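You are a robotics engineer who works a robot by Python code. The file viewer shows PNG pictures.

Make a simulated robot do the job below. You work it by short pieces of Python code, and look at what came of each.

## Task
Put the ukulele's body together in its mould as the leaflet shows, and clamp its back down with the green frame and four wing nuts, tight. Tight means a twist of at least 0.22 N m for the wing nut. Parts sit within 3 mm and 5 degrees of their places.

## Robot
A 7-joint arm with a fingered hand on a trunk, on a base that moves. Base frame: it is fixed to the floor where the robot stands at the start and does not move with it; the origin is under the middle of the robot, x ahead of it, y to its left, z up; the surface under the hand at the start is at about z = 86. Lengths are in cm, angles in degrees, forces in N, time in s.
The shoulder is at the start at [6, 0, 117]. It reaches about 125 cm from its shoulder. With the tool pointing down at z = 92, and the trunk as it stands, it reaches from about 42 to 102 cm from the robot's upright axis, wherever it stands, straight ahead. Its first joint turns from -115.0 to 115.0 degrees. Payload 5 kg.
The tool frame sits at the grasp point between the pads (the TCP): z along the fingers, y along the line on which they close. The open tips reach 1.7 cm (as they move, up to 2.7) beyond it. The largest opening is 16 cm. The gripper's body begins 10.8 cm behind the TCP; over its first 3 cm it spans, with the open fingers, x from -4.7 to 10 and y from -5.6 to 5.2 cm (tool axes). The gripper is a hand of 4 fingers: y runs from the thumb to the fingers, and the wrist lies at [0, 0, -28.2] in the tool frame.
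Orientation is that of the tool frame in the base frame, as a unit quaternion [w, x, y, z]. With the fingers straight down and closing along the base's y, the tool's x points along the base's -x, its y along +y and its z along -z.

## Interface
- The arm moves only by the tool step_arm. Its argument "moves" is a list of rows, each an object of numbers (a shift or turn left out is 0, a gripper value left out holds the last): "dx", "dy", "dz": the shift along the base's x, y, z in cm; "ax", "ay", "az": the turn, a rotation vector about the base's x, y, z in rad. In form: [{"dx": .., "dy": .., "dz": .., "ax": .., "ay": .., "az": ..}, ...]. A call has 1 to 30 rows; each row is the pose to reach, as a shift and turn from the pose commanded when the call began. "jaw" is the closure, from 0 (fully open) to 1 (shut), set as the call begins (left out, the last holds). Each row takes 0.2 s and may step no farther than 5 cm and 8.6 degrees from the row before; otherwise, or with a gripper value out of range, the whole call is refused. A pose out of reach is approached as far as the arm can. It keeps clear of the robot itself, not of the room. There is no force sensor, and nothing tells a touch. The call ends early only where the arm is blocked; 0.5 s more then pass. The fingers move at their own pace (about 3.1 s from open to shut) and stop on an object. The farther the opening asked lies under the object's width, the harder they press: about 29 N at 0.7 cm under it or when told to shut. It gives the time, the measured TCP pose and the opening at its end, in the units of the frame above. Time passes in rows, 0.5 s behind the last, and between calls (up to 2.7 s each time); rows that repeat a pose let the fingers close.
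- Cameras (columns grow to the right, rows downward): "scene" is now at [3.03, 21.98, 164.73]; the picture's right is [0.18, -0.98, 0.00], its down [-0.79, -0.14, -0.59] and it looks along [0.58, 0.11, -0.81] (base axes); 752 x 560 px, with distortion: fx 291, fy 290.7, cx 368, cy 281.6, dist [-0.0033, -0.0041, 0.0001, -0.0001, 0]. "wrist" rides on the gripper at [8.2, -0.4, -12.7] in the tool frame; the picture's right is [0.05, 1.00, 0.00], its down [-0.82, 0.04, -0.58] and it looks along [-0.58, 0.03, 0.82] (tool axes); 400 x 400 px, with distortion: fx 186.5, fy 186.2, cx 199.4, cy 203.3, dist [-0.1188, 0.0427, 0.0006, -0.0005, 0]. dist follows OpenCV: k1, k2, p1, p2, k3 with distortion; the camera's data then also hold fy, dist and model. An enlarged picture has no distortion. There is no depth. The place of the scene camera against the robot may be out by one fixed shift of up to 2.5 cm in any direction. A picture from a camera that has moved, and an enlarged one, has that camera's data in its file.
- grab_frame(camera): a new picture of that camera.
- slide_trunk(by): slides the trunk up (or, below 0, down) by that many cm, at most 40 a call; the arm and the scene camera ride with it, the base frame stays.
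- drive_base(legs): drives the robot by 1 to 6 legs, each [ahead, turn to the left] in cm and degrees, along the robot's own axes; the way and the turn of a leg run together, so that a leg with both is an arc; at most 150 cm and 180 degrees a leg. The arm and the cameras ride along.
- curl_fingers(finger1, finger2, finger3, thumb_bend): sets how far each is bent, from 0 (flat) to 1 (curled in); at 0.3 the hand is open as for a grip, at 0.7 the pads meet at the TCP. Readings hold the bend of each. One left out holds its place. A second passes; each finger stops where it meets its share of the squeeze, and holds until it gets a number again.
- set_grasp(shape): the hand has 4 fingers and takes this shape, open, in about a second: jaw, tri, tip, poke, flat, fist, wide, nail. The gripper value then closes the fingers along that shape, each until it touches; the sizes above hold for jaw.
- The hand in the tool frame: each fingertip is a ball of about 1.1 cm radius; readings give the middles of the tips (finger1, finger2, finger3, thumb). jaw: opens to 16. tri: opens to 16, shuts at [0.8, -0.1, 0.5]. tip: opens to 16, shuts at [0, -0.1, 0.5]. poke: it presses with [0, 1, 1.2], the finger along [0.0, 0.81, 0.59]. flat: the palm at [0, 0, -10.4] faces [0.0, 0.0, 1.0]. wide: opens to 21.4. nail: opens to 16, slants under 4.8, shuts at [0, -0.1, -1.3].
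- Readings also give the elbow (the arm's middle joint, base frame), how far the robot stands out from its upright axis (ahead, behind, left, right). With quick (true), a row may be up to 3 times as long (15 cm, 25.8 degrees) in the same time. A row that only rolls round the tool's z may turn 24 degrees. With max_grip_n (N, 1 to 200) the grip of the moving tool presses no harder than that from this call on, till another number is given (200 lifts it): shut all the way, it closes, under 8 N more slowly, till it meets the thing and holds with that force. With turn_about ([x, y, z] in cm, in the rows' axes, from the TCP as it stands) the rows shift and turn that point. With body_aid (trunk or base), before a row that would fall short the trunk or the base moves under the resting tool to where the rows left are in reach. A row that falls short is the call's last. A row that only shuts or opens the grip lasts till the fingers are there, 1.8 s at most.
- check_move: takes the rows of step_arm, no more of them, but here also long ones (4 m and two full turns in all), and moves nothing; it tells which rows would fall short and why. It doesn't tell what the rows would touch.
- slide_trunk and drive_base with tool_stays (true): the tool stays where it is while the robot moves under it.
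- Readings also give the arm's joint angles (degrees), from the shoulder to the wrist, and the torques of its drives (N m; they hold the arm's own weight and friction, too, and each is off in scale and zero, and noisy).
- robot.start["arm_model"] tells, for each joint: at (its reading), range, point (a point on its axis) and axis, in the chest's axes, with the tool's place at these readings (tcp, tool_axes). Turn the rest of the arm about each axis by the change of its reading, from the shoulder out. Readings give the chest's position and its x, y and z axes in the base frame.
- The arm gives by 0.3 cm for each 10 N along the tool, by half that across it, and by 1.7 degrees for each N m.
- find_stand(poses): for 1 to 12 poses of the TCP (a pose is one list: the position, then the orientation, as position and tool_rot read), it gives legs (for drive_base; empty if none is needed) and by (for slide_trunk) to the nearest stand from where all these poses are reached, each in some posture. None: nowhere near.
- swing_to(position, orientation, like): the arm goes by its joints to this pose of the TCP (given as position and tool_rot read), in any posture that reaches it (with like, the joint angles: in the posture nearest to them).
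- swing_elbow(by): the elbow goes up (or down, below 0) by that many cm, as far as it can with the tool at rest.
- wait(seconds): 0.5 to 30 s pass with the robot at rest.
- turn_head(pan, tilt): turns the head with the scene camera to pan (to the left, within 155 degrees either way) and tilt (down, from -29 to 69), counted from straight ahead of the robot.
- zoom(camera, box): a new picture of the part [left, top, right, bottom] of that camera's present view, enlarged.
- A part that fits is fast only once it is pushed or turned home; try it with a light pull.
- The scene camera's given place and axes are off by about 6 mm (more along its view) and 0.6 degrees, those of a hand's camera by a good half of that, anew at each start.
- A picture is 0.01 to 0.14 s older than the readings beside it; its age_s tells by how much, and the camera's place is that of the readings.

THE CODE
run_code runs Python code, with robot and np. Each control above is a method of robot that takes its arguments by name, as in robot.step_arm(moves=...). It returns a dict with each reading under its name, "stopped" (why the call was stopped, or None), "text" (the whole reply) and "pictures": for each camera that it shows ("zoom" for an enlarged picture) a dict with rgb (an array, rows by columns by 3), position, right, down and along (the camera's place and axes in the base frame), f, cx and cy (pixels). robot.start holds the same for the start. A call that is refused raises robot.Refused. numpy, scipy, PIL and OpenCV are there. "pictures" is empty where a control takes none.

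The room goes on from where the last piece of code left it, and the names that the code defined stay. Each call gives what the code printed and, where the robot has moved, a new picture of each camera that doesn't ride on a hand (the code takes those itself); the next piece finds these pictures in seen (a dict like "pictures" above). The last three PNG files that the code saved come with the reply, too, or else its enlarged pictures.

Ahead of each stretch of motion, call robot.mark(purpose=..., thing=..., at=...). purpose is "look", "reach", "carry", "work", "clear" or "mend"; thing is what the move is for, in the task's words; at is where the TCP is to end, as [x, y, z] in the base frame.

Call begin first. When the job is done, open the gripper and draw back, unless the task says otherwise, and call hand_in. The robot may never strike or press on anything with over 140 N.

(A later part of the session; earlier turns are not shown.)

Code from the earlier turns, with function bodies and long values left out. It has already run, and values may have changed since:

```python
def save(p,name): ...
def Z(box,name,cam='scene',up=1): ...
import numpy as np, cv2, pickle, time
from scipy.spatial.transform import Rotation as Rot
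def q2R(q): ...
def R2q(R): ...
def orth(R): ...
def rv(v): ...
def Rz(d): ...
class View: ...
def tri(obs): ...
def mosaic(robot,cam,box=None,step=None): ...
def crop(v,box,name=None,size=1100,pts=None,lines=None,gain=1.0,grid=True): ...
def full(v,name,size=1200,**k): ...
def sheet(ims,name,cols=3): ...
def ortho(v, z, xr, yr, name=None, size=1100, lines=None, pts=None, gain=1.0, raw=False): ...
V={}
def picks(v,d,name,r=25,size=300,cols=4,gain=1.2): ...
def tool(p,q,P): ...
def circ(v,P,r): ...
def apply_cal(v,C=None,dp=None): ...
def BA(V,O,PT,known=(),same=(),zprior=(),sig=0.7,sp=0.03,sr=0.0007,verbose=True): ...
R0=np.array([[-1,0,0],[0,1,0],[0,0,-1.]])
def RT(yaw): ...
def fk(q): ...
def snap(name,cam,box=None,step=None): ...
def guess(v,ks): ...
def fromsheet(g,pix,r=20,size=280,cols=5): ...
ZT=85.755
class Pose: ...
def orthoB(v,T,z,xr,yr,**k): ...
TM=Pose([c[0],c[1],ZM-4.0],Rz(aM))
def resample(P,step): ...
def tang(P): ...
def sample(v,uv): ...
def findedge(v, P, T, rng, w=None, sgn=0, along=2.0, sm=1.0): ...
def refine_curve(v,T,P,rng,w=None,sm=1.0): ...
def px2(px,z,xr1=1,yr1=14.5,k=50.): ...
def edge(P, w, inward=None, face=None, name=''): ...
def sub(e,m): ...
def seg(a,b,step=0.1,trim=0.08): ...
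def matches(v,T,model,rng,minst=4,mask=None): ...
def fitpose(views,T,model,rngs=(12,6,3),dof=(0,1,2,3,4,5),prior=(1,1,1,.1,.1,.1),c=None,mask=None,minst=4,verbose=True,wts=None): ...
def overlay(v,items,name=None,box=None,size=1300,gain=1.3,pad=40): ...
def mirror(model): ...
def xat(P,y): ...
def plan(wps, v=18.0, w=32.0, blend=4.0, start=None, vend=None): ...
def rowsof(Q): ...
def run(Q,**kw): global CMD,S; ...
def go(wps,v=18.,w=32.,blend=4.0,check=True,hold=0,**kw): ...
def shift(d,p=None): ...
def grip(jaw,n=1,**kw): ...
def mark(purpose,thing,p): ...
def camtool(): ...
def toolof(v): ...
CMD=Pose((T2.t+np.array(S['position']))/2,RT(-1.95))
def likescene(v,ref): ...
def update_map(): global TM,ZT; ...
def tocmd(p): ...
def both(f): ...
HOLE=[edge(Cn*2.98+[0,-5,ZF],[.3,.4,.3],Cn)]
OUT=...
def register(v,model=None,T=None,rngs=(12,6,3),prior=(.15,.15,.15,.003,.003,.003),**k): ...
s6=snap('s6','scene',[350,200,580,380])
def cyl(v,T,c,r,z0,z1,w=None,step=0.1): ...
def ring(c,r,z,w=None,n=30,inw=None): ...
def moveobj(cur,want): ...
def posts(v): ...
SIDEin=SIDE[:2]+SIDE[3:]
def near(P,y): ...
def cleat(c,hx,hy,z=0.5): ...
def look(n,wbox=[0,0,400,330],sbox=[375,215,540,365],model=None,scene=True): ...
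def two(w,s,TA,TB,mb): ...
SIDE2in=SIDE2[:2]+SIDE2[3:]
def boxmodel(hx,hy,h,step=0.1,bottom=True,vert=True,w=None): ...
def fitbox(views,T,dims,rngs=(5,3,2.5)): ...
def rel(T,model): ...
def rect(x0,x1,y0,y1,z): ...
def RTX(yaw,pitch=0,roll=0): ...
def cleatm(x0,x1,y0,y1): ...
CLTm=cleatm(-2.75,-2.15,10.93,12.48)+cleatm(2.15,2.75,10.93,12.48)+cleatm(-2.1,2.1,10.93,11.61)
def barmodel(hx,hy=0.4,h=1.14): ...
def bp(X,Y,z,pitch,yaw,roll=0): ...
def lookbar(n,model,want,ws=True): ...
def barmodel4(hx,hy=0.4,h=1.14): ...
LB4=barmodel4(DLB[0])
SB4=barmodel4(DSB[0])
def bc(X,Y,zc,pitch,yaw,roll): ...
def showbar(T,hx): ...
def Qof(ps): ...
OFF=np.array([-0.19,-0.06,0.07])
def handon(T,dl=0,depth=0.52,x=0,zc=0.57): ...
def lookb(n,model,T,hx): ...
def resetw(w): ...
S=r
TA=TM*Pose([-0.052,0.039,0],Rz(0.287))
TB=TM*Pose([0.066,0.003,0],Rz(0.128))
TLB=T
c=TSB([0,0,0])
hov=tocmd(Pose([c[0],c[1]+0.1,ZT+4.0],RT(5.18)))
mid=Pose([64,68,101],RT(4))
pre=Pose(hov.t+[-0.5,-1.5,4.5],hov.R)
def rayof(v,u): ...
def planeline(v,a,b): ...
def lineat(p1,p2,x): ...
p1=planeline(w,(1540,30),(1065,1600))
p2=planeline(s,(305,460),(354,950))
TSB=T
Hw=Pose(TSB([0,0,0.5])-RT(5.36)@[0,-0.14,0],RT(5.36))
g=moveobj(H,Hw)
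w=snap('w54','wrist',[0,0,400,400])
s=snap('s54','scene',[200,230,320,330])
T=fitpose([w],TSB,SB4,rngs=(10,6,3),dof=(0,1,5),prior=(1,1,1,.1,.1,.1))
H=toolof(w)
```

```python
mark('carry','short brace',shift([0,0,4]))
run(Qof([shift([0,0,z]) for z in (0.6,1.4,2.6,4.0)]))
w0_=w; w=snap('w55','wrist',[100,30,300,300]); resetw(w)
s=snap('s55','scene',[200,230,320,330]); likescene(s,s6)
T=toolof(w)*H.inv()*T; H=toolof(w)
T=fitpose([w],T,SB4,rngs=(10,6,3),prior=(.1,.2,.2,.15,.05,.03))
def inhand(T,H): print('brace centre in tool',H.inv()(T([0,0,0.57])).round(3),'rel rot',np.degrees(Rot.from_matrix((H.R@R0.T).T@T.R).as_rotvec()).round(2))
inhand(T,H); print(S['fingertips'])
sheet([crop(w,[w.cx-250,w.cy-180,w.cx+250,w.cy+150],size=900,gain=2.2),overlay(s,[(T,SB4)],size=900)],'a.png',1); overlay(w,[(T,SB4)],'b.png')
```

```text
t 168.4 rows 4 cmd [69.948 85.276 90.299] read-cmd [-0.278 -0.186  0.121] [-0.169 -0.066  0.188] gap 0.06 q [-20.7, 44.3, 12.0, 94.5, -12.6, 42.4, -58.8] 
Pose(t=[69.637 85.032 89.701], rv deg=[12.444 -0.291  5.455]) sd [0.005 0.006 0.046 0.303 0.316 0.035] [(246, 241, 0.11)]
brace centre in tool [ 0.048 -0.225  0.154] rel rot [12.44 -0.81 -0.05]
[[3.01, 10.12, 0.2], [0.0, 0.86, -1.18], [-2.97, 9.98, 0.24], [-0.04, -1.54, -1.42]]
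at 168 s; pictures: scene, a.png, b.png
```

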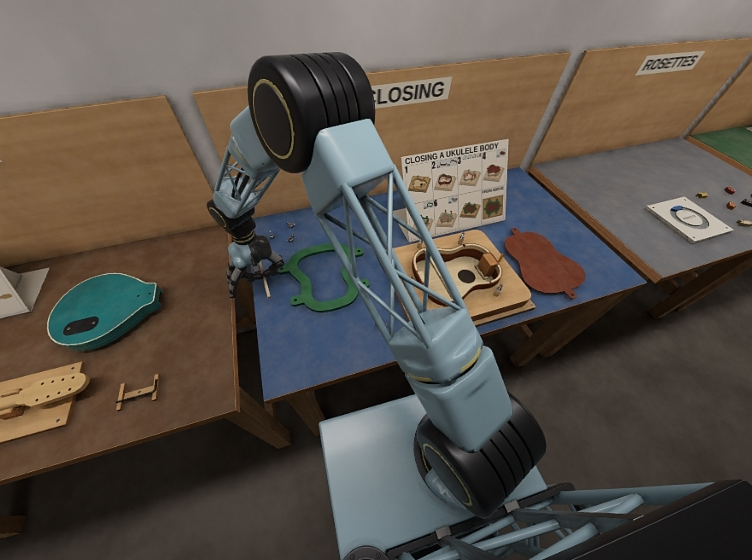

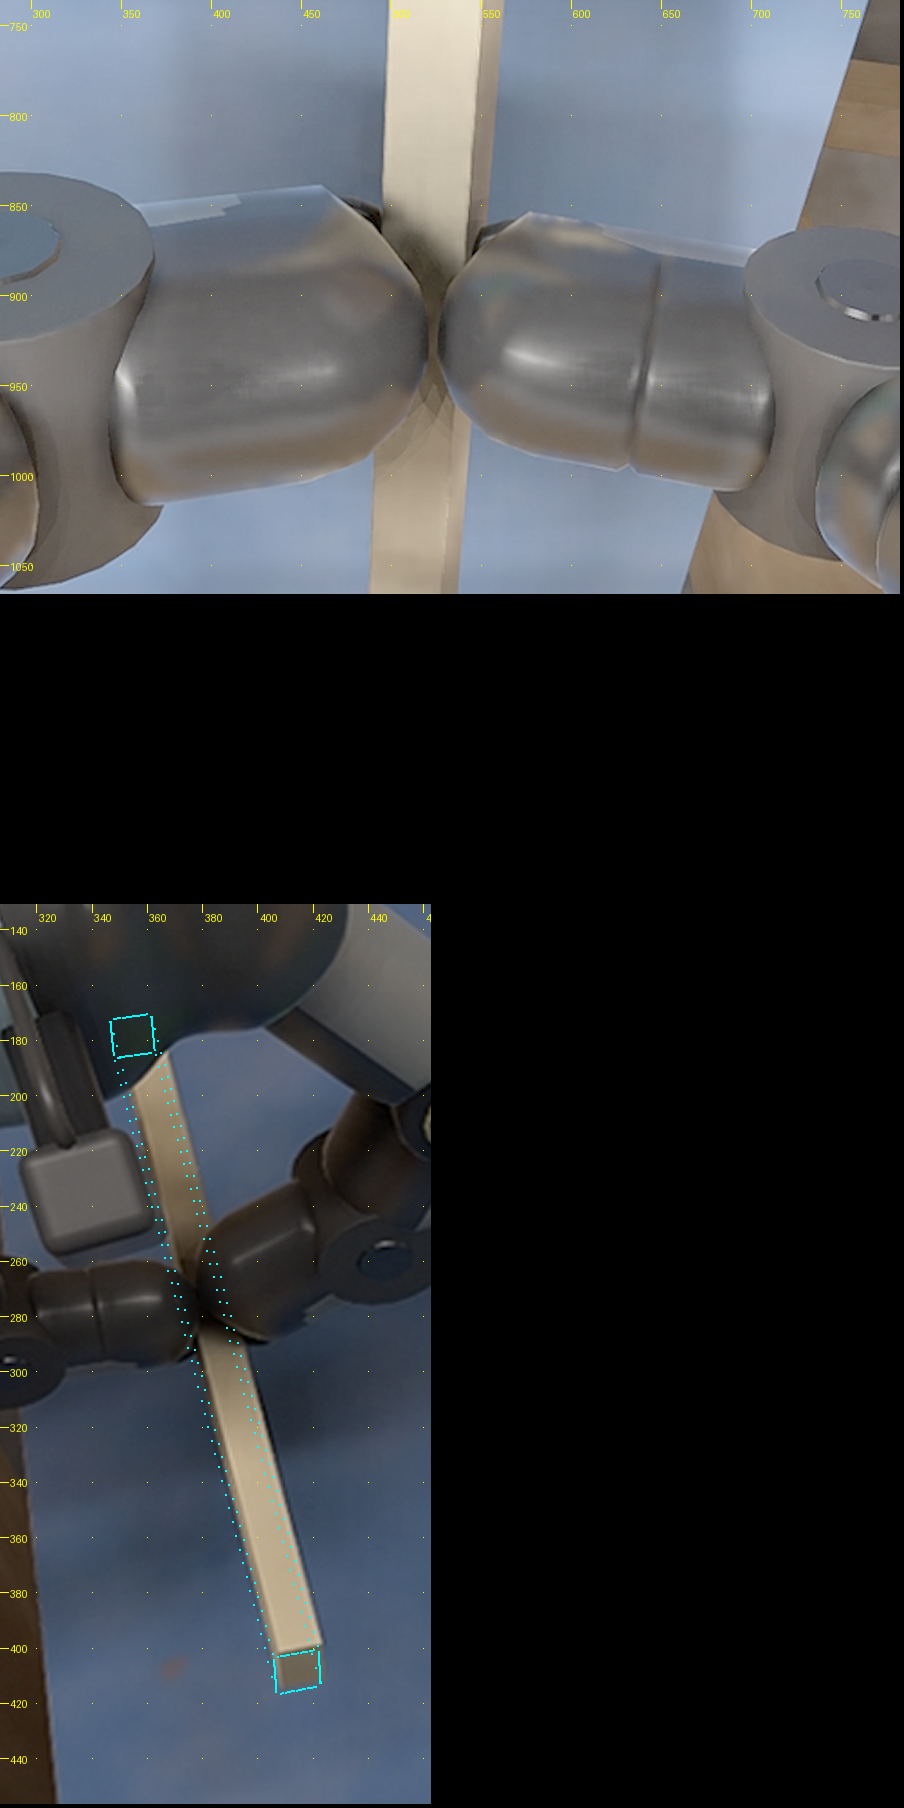

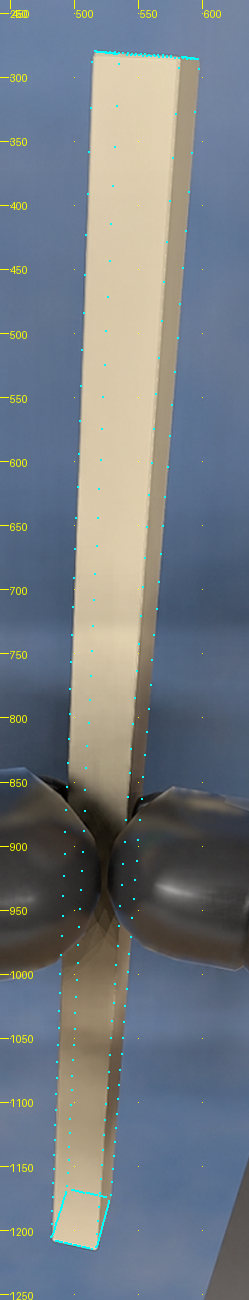

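```python
S=robot.wait(seconds=1.0)
w=snap('w56','wrist',[100,30,300,300]); resetw(w); T=toolof(w)*H.inv()*T; H=toolof(w)
T=fitpose([w],T,SB4,rngs=(6,3),prior=(.1,.2,.2,.15,.05,.03)); inhand(T,H); print(S['t'],S['fingertips'],S['bend'])
a=V['w55'].img.astype(float); b=w.img.astype(float)
print([ (m['P'][0].round(2).tolist(),m['P'][-1].round(2).tolist(),len(m['P'])) for m in SIDEin])
print(SIDEin[0].keys())
```

```text
Pose(t=[69.642 85.029 89.691], rv deg=[12.492 -0.35   5.458]) sd [0.005 0.006 0.045 0.293 0.311 0.028] [(251, 245, 0.12)]
brace centre in tool [ 0.049 -0.224  0.164] rel rot [12.49 -0.87 -0.05]
169.4 [[3.01, 10.12, 0.2], [0.0, 0.86, -1.18], [-2.97, 9.98, 0.24], [-0.04, -1.54, -1.42]] [0.22, 0.75, 0.22, 0.86]
[([-2.99, 13.26, 6.48], [-2.97, -13.16, 6.48], 164), ([-2.93, 12.64, 6.48], [-3.08, -12.54, 6.48], 162), ([0.0, 13.37, 0.0], [0.0, -13.35, 0.0], 206), ([-10.75, 6.12, 6.48], [-10.31, 6.12, 6.48], 10), ([-10.79, 7.0, 6.48], [-10.35, 7.0, 6.48], 10), ([-8.31, -7.05, 6.48], [-7.89, -7.05, 6.48], 10), ([-8.32, -6.17, 6.48], [-7.89, -6.17, 6.48], 10), ([-2.74, 13.18, 6.48], [-2.74, 12.74, 6.48], 10), ([-2.74, -13.12, 6.48], [-2.74, -12.68, 6.48], 10)]
dict_keys(['P', 'T', 'w', 'inw', 'face', 'name'])
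at 169 s; pictures: scene, 1812_zoom.png, 1813_zoom.png, 1814_zoom.png
```

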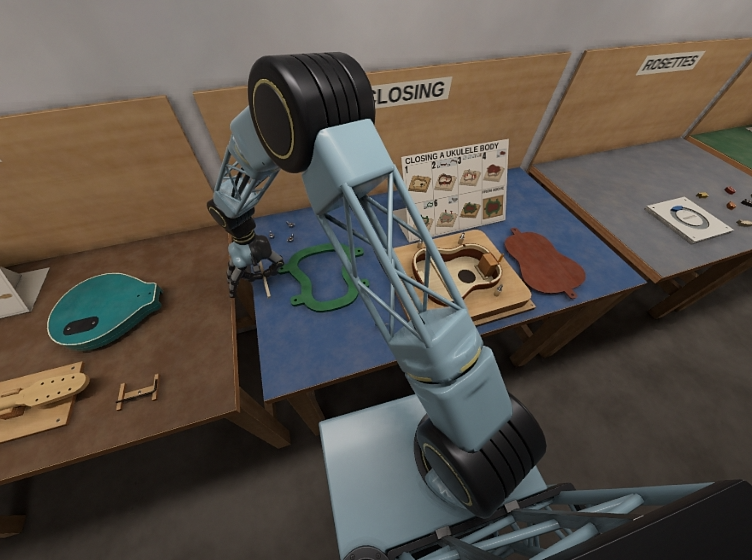

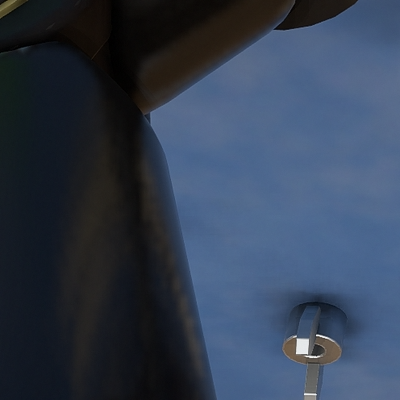

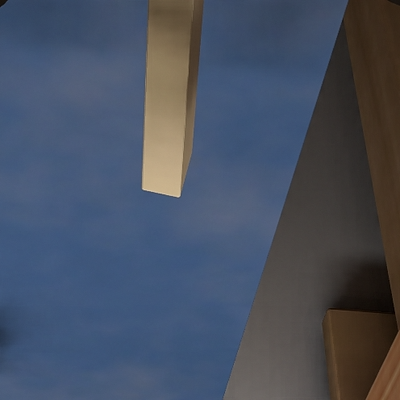

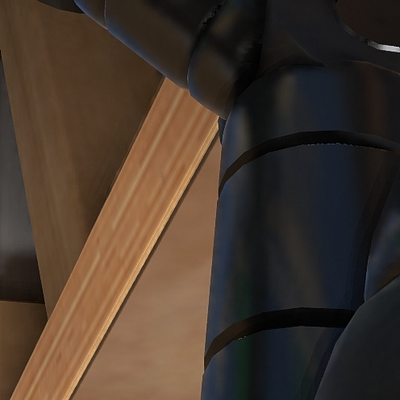

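```python
HB=T.inv()*Pose(H.t-OFF,H.R)
want=bc(0.25,-6.60,7.9,-2.5,0.08,0)
g=want*HB; g1=bc(0.25,-6.5,12.2,-2.5,0.08,0)*HB
a=Pose(CMD.t+[-1,-3,7],CMD.R); b=Pose([57,40,103],Rot.from_matrix([CMD.R,g.R]).mean([1,3]).as_matrix())
mark('carry','short brace',g)
go([a,b,g1,g],v=22,blend=3.5,hold=1)
LBm=rel(TM.inv()*TLB,LB4)
def lookb(n,model,T,hx,prior=(.3,.3,.3,.06,.03,.02)):
    w=snap('w%d'%n,'wrist',[0,0,400,330]); resetw(w); s=snap('s%d'%n,'scene',[375,215,540,365]); likescene(s,s6)
    register(w,HOLE+OUT[1:4]+CLTm+rel(TM.inv()*TB,SIDE2in)+posts(w),rngs=(10,6,3),prior=(.1,.1,.1,.002,.002,.002))
    register(s,HOLE+OUT+CLTm+rel(TM.inv()*TB,SIDE2in)+posts(s),rngs=(6,4,3),prior=(.1,.1,.1,.001,.001,.001))
    H=toolof(w)
    if T is None: T=H*TH
    T=fitpose([w,s],T,model,rngs=(10,6,3),prior=prior); showbar(T,hx); inhand(T,H)
    un,uf=s.proj(T([-hx,0,0.5])),w.proj(T([hx,0,0.5])); uw=w.proj(T([-hx+0.5,0,0.5])); us=s.proj(T([hx,0,0.5]))
    sheet([overlay(s,[(T,model),(TA,SIDEin)],box=[un[0]-60,un[1]-70,un[0]+60,un[1]+50],size=600),overlay(s,[(T,model),(TB,SIDE2in)],box=[us[0]-60,us[1]-50,us[0]+60,us[1]+70],size=600),overlay(w,[(T,model),(TA,SIDEin)],box=[uw[0]-100,uw[1]-100,uw[0]+100,uw[1]+100],size=600),overlay(w,[(T,model),(TB,SIDE2in)],box=[uf[0]-70,uf[1]-70,uf[0]+70,uf[1]+70],size=600)],'a.png',2)
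    return w,s,T
TH=H.inv()*T
w,s,T=lookb(57,SB4,None,8.405); print(S['fingertips']); full(s,'b.png')
```

```text
t 174.1 rows 22 cmd [52.814 18.395 95.648] read-cmd [-0.124  0.005  0.042] [-0.034 -0.05   0.133] gap 0.06 q [27.0, 25.8, -2.9, 122.3, -19.9, 25.3, -104.1] 
Pose(t=[52.351 24.736 87.704], rv deg=[ 0.012 -0.005  0.289]) sd [0.016 0.017 0.008 0.03  0.045 0.031] [(355, 283, 0.23)]
  cam corr [-0.058 -0.011  0.004] [-0.012  0.005 -0.045]
  tool-cmd [-0.265 -0.064  0.078] [-0.029 -0.02   0.022]
Pose(t=[52.241 24.765 87.726], rv deg=[0.016 0.042 0.258]) sd [0.039 0.044 0.052 0.031 0.03  0.022] [(656, 538, 0.26)]
  cam corr [ 0.008 -0.019 -0.067] [-0.016 -0.042 -0.014]
Pose(t=[52.546 18.086 95.133], rv deg=[ 0.223 -1.835  0.193]) sd [0.003 0.005 0.011 0.285 0.091 0.033] [(251, 226, 0.17), (109, 93, 0.15)]
bar centre [ 0.205 -6.631  7.996] ypr [-0.054 -1.835  0.22 ] ends [[-8.196, -6.623, 7.727], [8.605, -6.639, 8.265]]
brace centre in tool [ 0.024 -0.237  0.075] rel rot [12.73 -0.17 -0.13]
[[3.01, 10.12, 0.2], [0.0, 0.86, -1.18], [-2.97, 9.98, 0.24], [-0.04, -1.54, -1.42]]
at 174 s; pictures: scene, a.png, b.png
```

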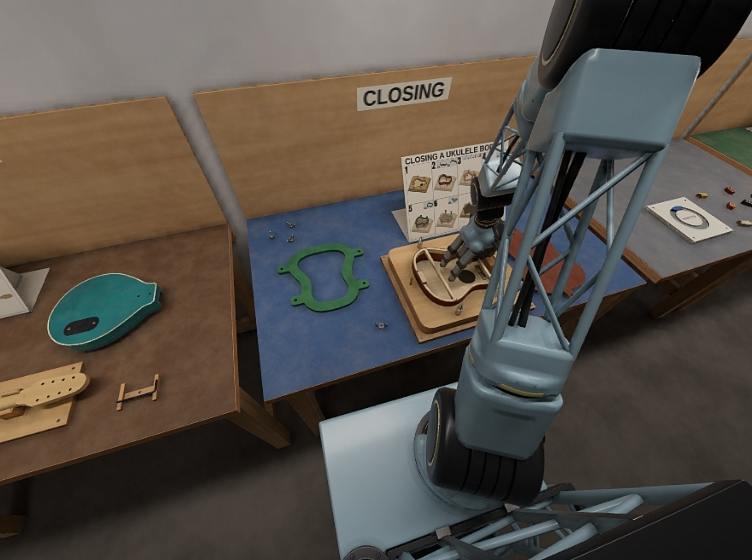

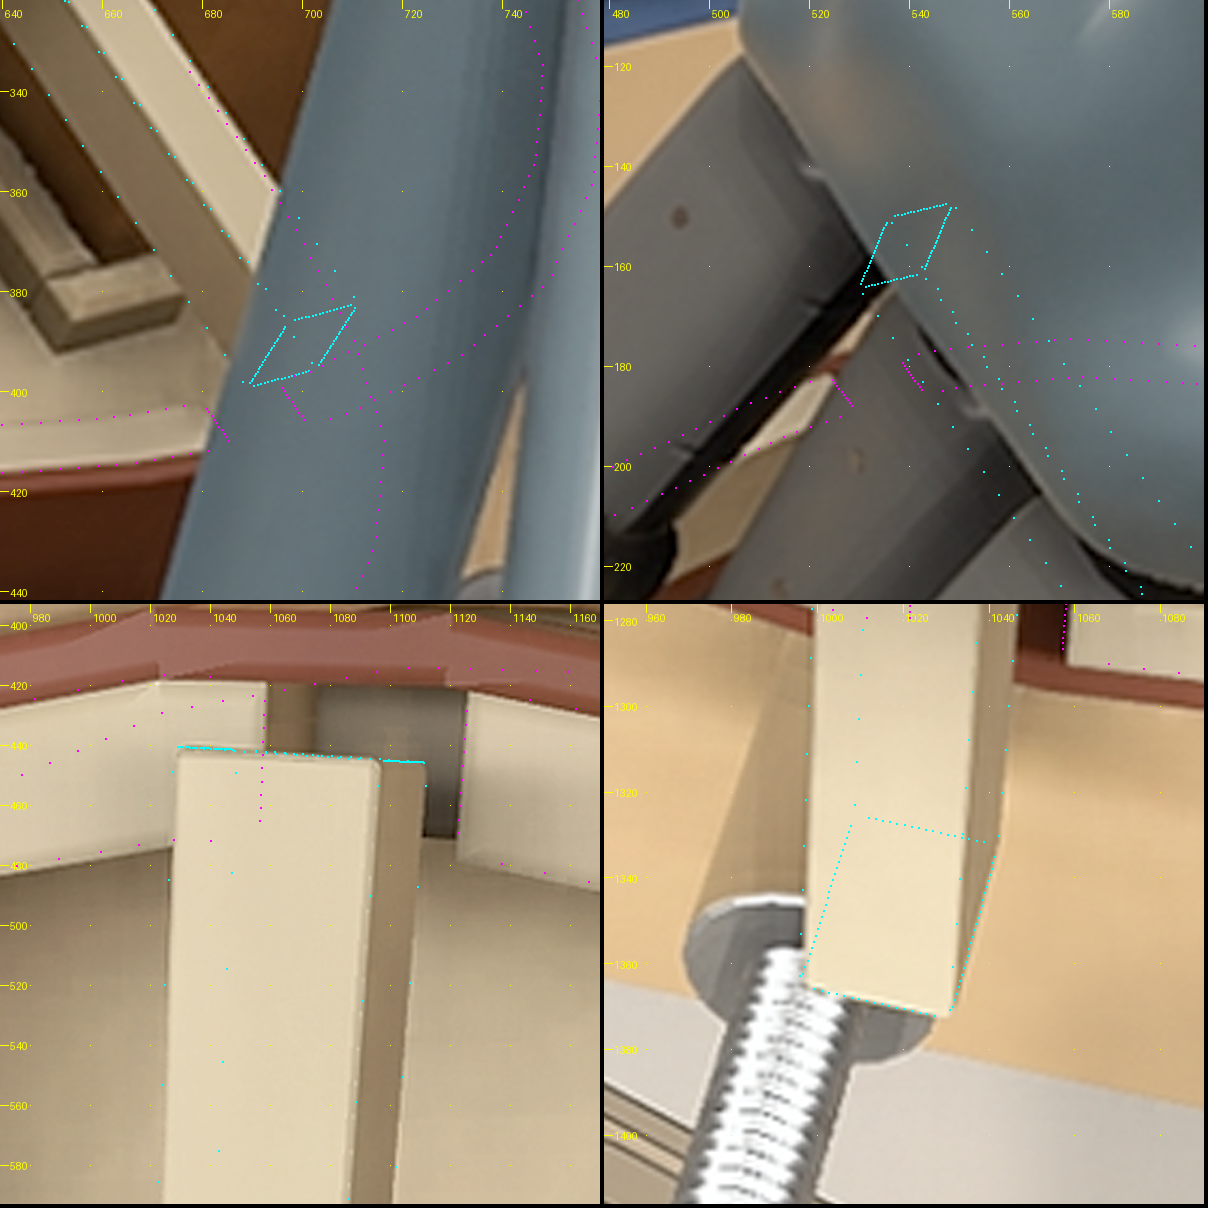

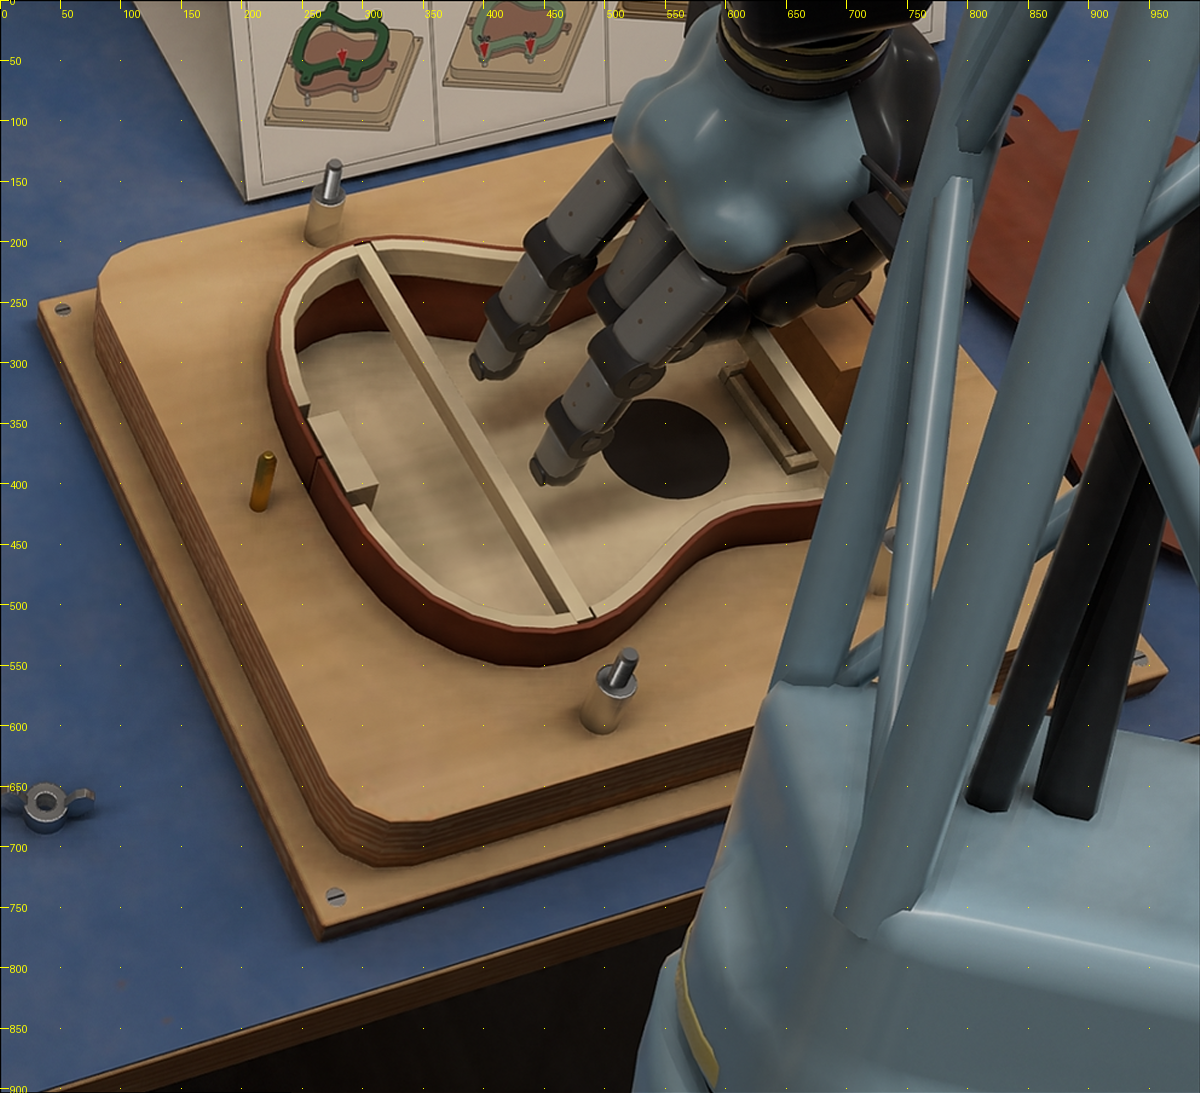

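```python
TH=toolof(w).inv()*T
want=bc(0.2,-6.605,7.05,-3.0,0.05,0)
mark('carry','short brace',moveobj(T,want))
go([moveobj(T,want)],v=1.6,w=4)
w,s,T=lookb(58,SB4,None,8.405,prior=(.1,.1,.1,.04,.01,.01))
```

```text
t 175.6 rows 5 cmd [52.81  18.422 94.707] read-cmd [-0.24  -0.082 -0.027] [ 0.072  0.066 -0.078] gap 0.06 q [26.6, 26.6, -3.6, 123.1, -20.6, 22.6, -103.2] 
Pose(t=[52.272 24.735 87.826], rv deg=[ 0.045 -0.145  0.258]) sd [0.013 0.013 0.008 0.026 0.038 0.028] [(306, 242, 0.27)]
  cam corr [ 0.07  -0.003 -0.093] [-0.046  0.145 -0.014]
  tool-cmd [-0.224 -0.101 -0.076] [-0.01   0.178 -0.053]
Pose(t=[52.236 24.788 87.745], rv deg=[0.013 0.036 0.258]) sd [0.039 0.044 0.052 0.031 0.03  0.022] [(631, 517, 0.25)]
  cam corr [ 0.022 -0.045 -0.078] [-0.013 -0.036 -0.014]
Pose(t=[52.597 18.068 94.02 ], rv deg=[ 0.006 -2.887  0.255]) sd [0.004 0.005 0.012 0.282 0.094 0.035] [(248, 228, 0.16), (95, 77, 0.26)]
bar centre [ 0.245 -6.647  6.882] ypr [ 0.011 -2.887 -0.001] ends [[-8.149, -6.648, 6.459], [8.64, -6.645, 7.305]]
brace centre in tool [ 0.021 -0.237  0.096] rel rot [12.71 -0.26 -0.11]
at 176 s; pictures: scene, a.png
```

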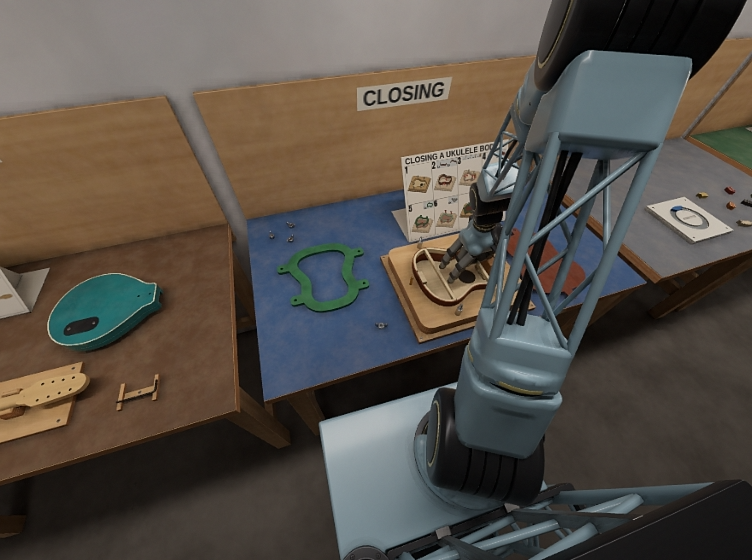

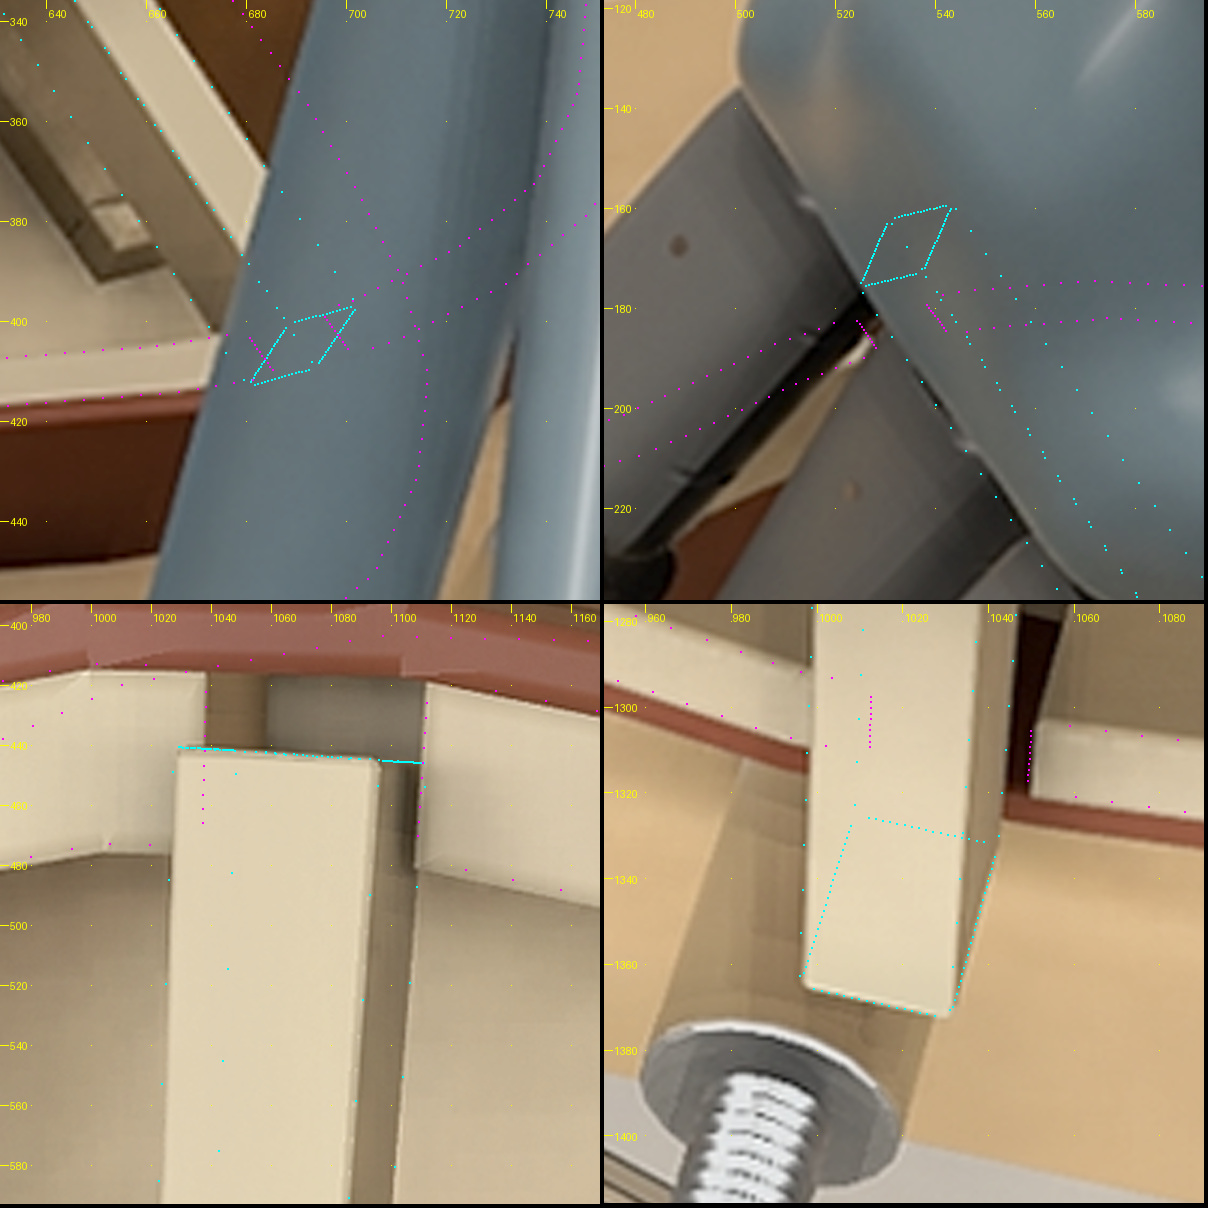

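```python
zt=TM.t[2]+6.49
for u in [(1040,416),(1100,417.5),(1038,430),(1111.5,430),(1050,1320.5),(1044,1319.5),(1050.5,1310),(997,1309)]:
    print(u,TM.inv()(w.onz(np.array(u,float),zt)).round(3))
w2_=V['w57']
for u in [(1060,419),(1115,420.5),(1058,430),(1125.5,430),(1058,1290),(1047,1288),(1058,1283)]:
    print(u,TM.inv()(w2_.onz(np.array(u,float),zt)).round(3))
print(TM.inv()(T([[-8.405,-.4,0],[-8.405,.4,0],[8.405,-.4,0],[8.405,.4,0]])).round(3))
```

```text
(1040, 416) [-8.393 -7.032  6.49 ]
(1100, 417.5) [-8.414 -6.317  6.49 ]
(1038, 430) [-8.258 -7.051  6.49 ]
(1111.5, 430) [-8.303 -6.171  6.49 ]
(1050, 1320.5) [ 8.507 -6.124  6.49 ]
(1044, 1319.5) [ 8.518 -6.266  6.49 ]
(1050.5, 1310) [ 8.121 -6.13   6.49 ]
(997, 1309) [ 8.498 -7.394  6.49 ]
(1060, 419) [-8.397 -7.029  6.49 ]
(1115, 420.5) [-8.417 -6.314  6.49 ]
(1058, 430) [-8.281 -7.049  6.49 ]
(1125.5, 430) [-8.326 -6.169  6.49 ]
(1058, 1290) [ 8.51  -6.121  6.49 ]
(1047, 1288) [ 8.519 -6.391  6.49 ]
(1058, 1283) [ 8.258 -6.135  6.49 ]
[[-8.12  -7.048  5.889]
 [-8.12  -6.248  5.889]
 [ 8.669 -7.045  6.736]
 [ 8.668 -6.245  6.736]]
at 176 s; pictures: none, as the robot has not moved
```

```python
TH=toolof(w).inv()*T
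want=bc(-0.02,-6.58,6.82,-2.6,0.2,0)
go([moveobj(T,want)],v=0.8,w=3)
w,s,T=lookb(59,SB4,None,8.405,prior=(.1,.1,.1,.04,.01,.01))
```

```text
t 176.2 rows 3 cmd [52.543 18.488 94.644] read-cmd [-0.103  0.002 -0.024] [ 0.073 -0.221 -0.267] gap 0.06 q [26.5, 26.5, -3.7, 123.5, -20.7, 22.3, -103.1] 
Pose(t=[52.26  24.723 87.789], rv deg=[0.041 0.009 0.34 ]) sd [0.012 0.013 0.008 0.026 0.036 0.027] [(305, 241, 0.27)]
  cam corr [ 0.025  0.019 -0.08 ] [-0.041 -0.009 -0.096]
  tool-cmd [-0.171 -0.049 -0.036] [-0.005 -0.12  -0.229]
Pose(t=[52.233 24.775 87.748], rv deg=[0.015 0.036 0.252]) sd [0.039 0.044 0.052 0.031 0.03  0.023] [(623, 517, 0.24)]
  cam corr [ 0.019 -0.034 -0.083] [-0.014 -0.036 -0.008]
Pose(t=[52.383 18.186 93.984], rv deg=[ 0.059 -2.977  0.369]) sd [0.004 0.005 0.012 0.286 0.095 0.035] [(255, 238, 0.15), (97, 79, 0.22)]
bar centre [ 0.031 -6.529  6.846] ypr [ 0.124 -2.977  0.05 ] ends [[-8.363, -6.547, 6.41], [8.424, -6.511, 7.283]]
brace centre in tool [ 0.023 -0.236  0.108] rel rot [12.76 -0.35 -0.01]
at 176 s; pictures: scene, a.png
```

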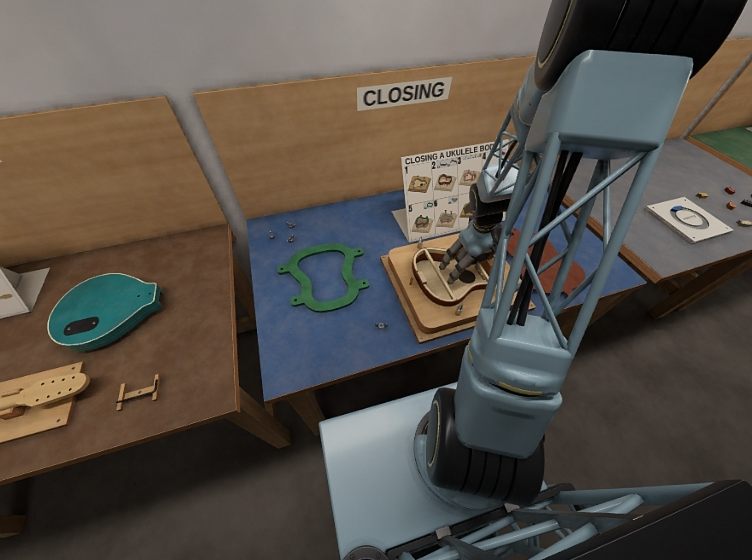

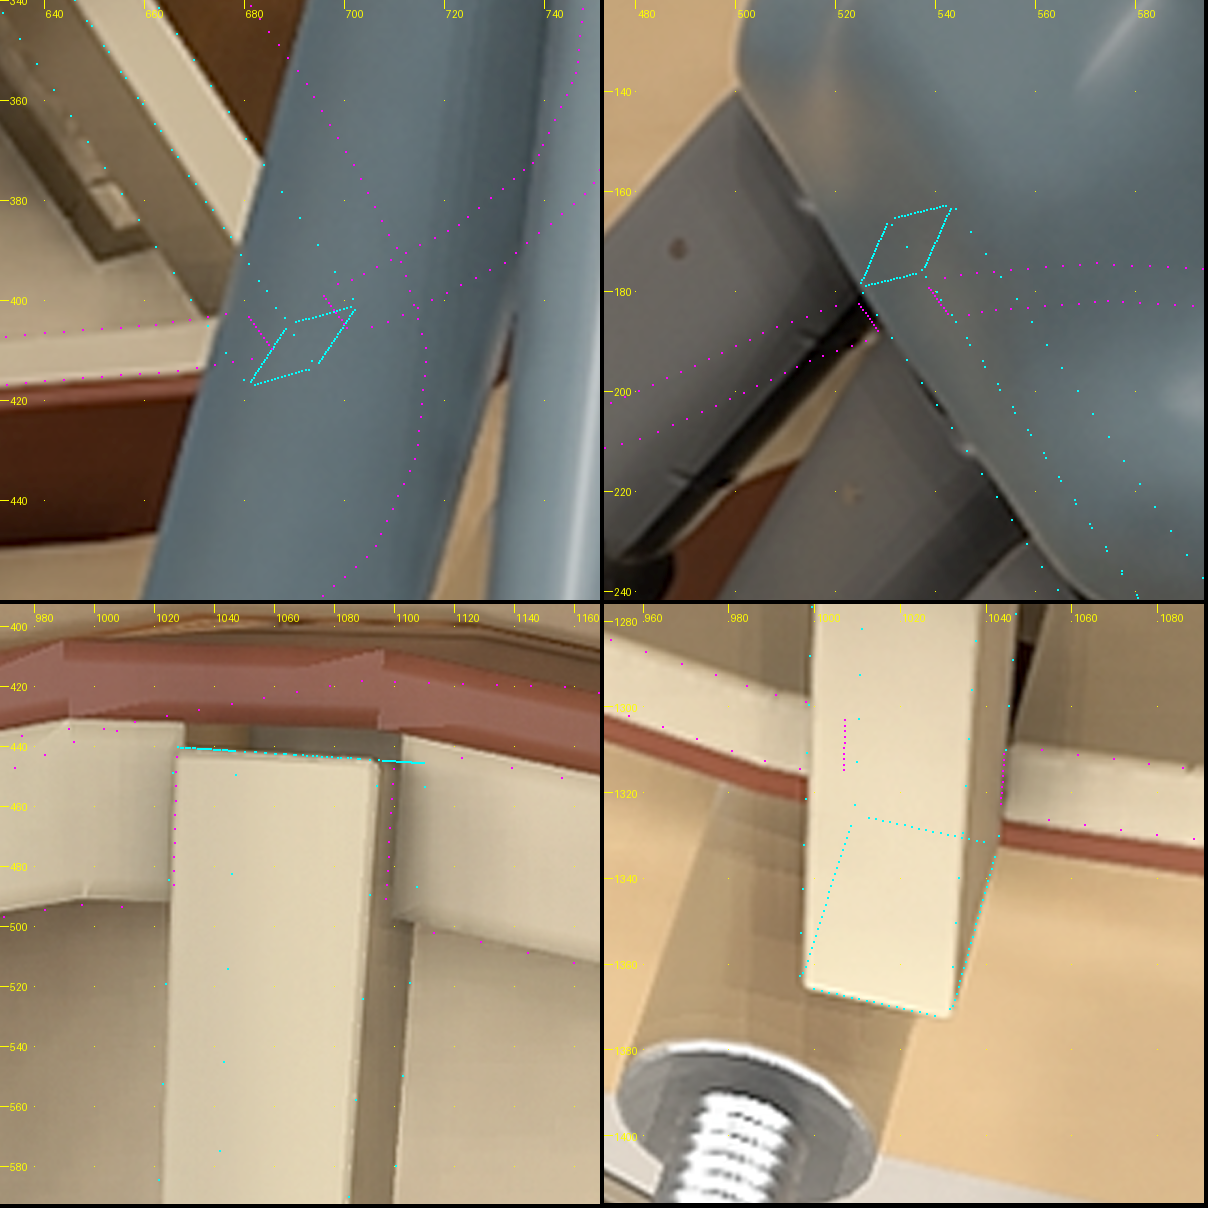

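```python
TH=toolof(w).inv()*T
ps=[moveobj(T,bc(0.01,-6.60,6.80-0.55*u,-2.9+2.3*u,0.1,0)) for u in (0,0.25,0.5,0.75,1)]
run(Qof(ps))
w,s,T=lookb(60,SB4,None,8.405,prior=(.1,.1,.1,.04,.02,.01))
```

```text
t 177.7 rows 5 cmd [52.527 18.417 94.039] read-cmd [-0.047 -0.007  0.081] [-0.109  0.159 -0.321] gap 0.05 q [25.2, 27.7, -4.4, 122.1, -21.5, 25.0, -102.2] 
Pose(t=[52.301 24.7   87.711], rv deg=[ 0.07  -0.089  0.273]) sd [0.015 0.014 0.008 0.027 0.043 0.031] [(277, 235, 0.31)]
  cam corr [0.021 0.042 0.015] [-0.07   0.089 -0.029]
  tool-cmd [-0.166 -0.027  0.097] [-0.124  0.168 -0.19 ]
Pose(t=[52.224 24.761 87.74 ], rv deg=[0.012 0.034 0.253]) sd [0.039 0.044 0.053 0.031 0.031 0.022] [(647, 512, 0.25)]
  cam corr [ 0.032 -0.024 -0.071] [-0.012 -0.034 -0.009]
Pose(t=[52.358 18.091 93.471], rv deg=[-2.891 -0.86   0.458]) sd [0.004 0.006 0.016 0.297 0.124 0.035] [(242, 228, 0.22), (75, 60, 0.28)]
bar centre [ 0.027 -6.594  6.334] ypr [ 0.236 -0.848 -2.894] ends [[-8.377, -6.629, 6.209], [8.431, -6.56, 6.458]]
brace centre in tool [ 0.013 -0.243  0.153] rel rot [ 9.98 -0.89 -0.  ]
at 178 s; pictures: scene, a.png
```

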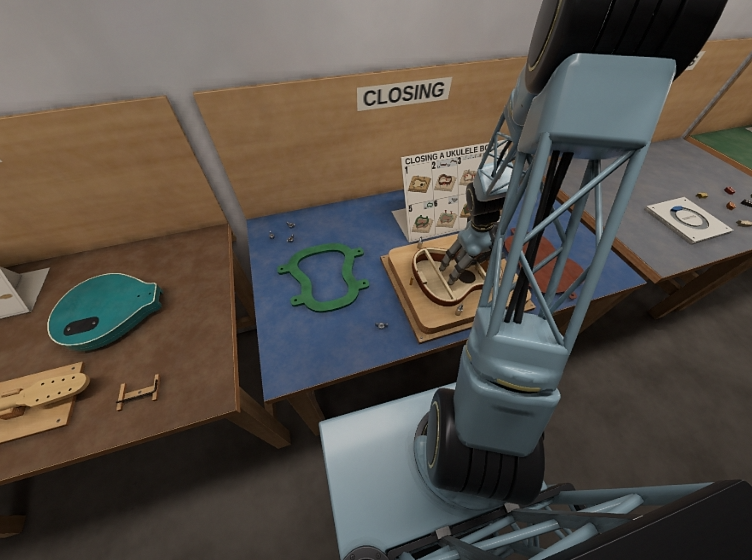

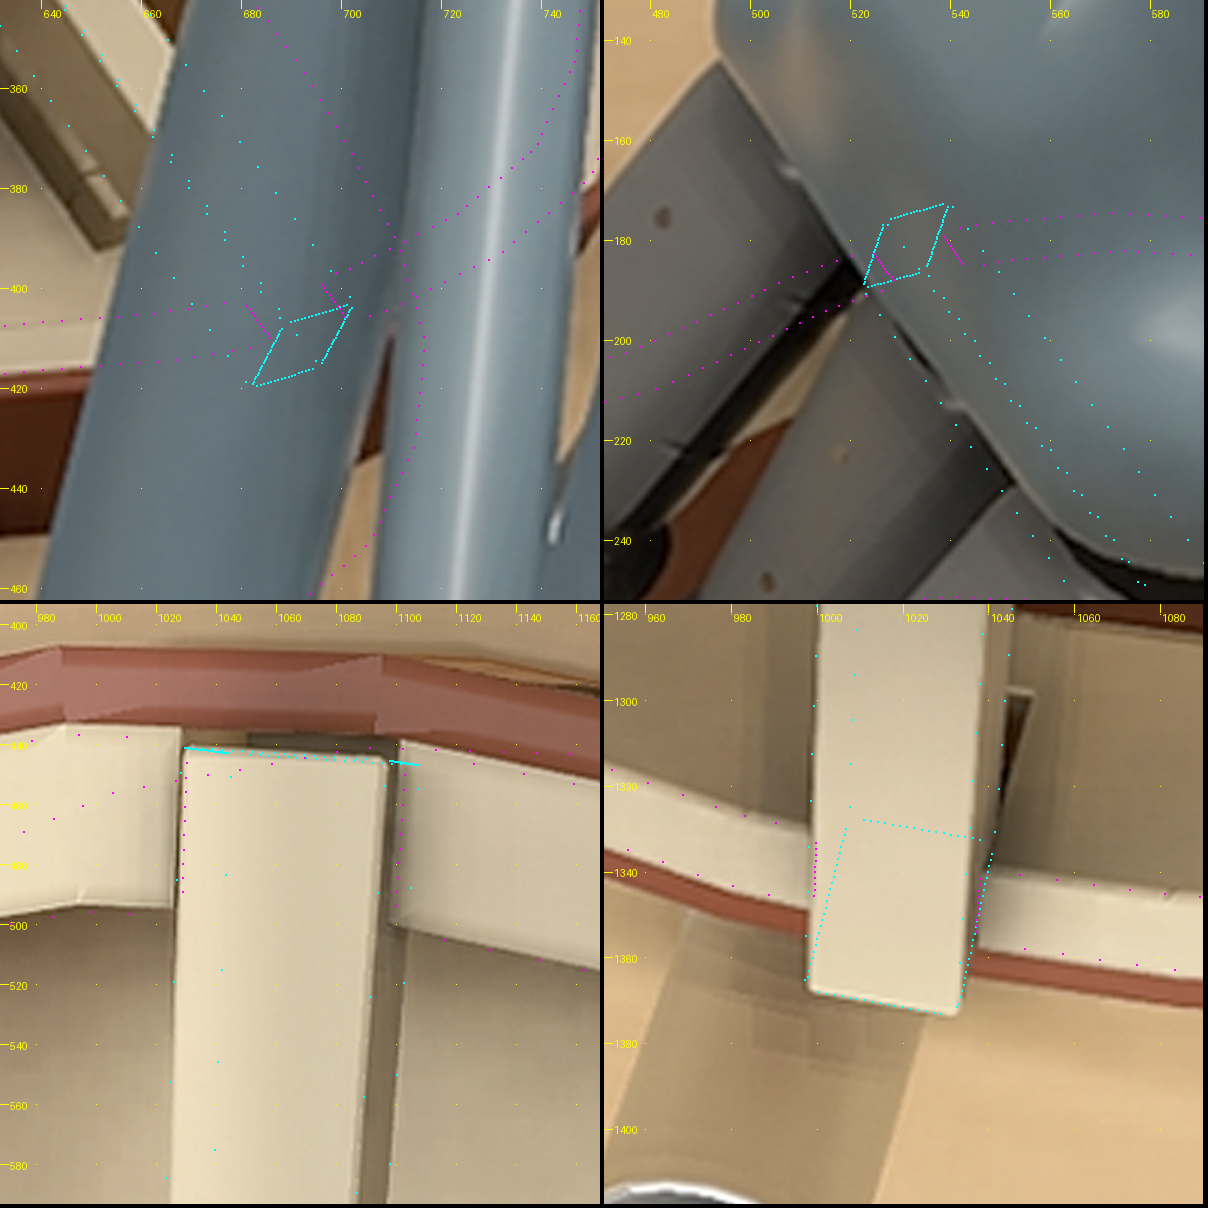

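```python
TH=toolof(w).inv()*T
ps=[moveobj(T,bc(0.035,-6.595,6.33-0.43*u,-0.85+0.85*u,0.2,-2.0)) for u in (0.5,1)]
run(Qof(ps))
mark('clear','short brace',shift([0,0,6]))
S=robot.curl_fingers(finger1=0.35,finger2=0.35,finger3=0.35); print(S['fingertips'],S['bend'],S['stopped'])
w,s,T=lookb(61,SB4,bc(0.035,-6.595,5.93,0,0.2,0),8.405,prior=(.1,.1,.2,.04,.02,.01)); full(w,'b.png')
```

```text
t 178.3 rows 2 cmd [52.535 18.416 93.607] read-cmd [-0.215  0.014  0.023] [ 0.037 -0.209 -0.115] gap 0.06 q [26.4, 28.4, -3.4, 121.5, -20.6, 25.8, -103.4] 
[[2.99, 9.46, 0.4], [0.1, 1.79, -0.79], [-3.0, 9.69, 0.26], [-0.04, -1.54, -1.42]] [0.27, 0.71, 0.26, 0.6] None
Pose(t=[52.24  24.772 87.735], rv deg=[ 0.069 -0.004  0.365]) sd [0.015 0.012 0.012 0.03  0.047 0.03 ] [(250, 185, 0.3)]
  cam corr [ 0.047 -0.018 -0.022] [-0.069  0.004 -0.122]
  tool-cmd [-0.213 -0.104  0.028] [-0.107 -0.158 -0.173]
Pose(t=[52.241 24.778 87.737], rv deg=[0.013 0.037 0.261]) sd [0.039 0.044 0.052 0.031 0.03  0.022] [(663, 528, 0.29)]
  cam corr [ 0.017 -0.032 -0.072] [-0.013 -0.037 -0.017]
Pose(t=[52.287 18.115 93.019], rv deg=[0.397 0.045 0.426]) sd [0.004 0.005 0.012 0.271 0.1   0.034] [(252, 219, 0.21), (124, 91, 0.19)]
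bar centre [-0.035 -6.603  5.882] ypr [0.182 0.043 0.398] ends [[-8.44, -6.63, 5.888], [8.37, -6.576, 5.875]]
brace centre in tool [ 0.035 -0.187  0.088] rel rot [12.36 -0.52  0.02]
at 180 s; pictures: scene, a.png, b.png
```

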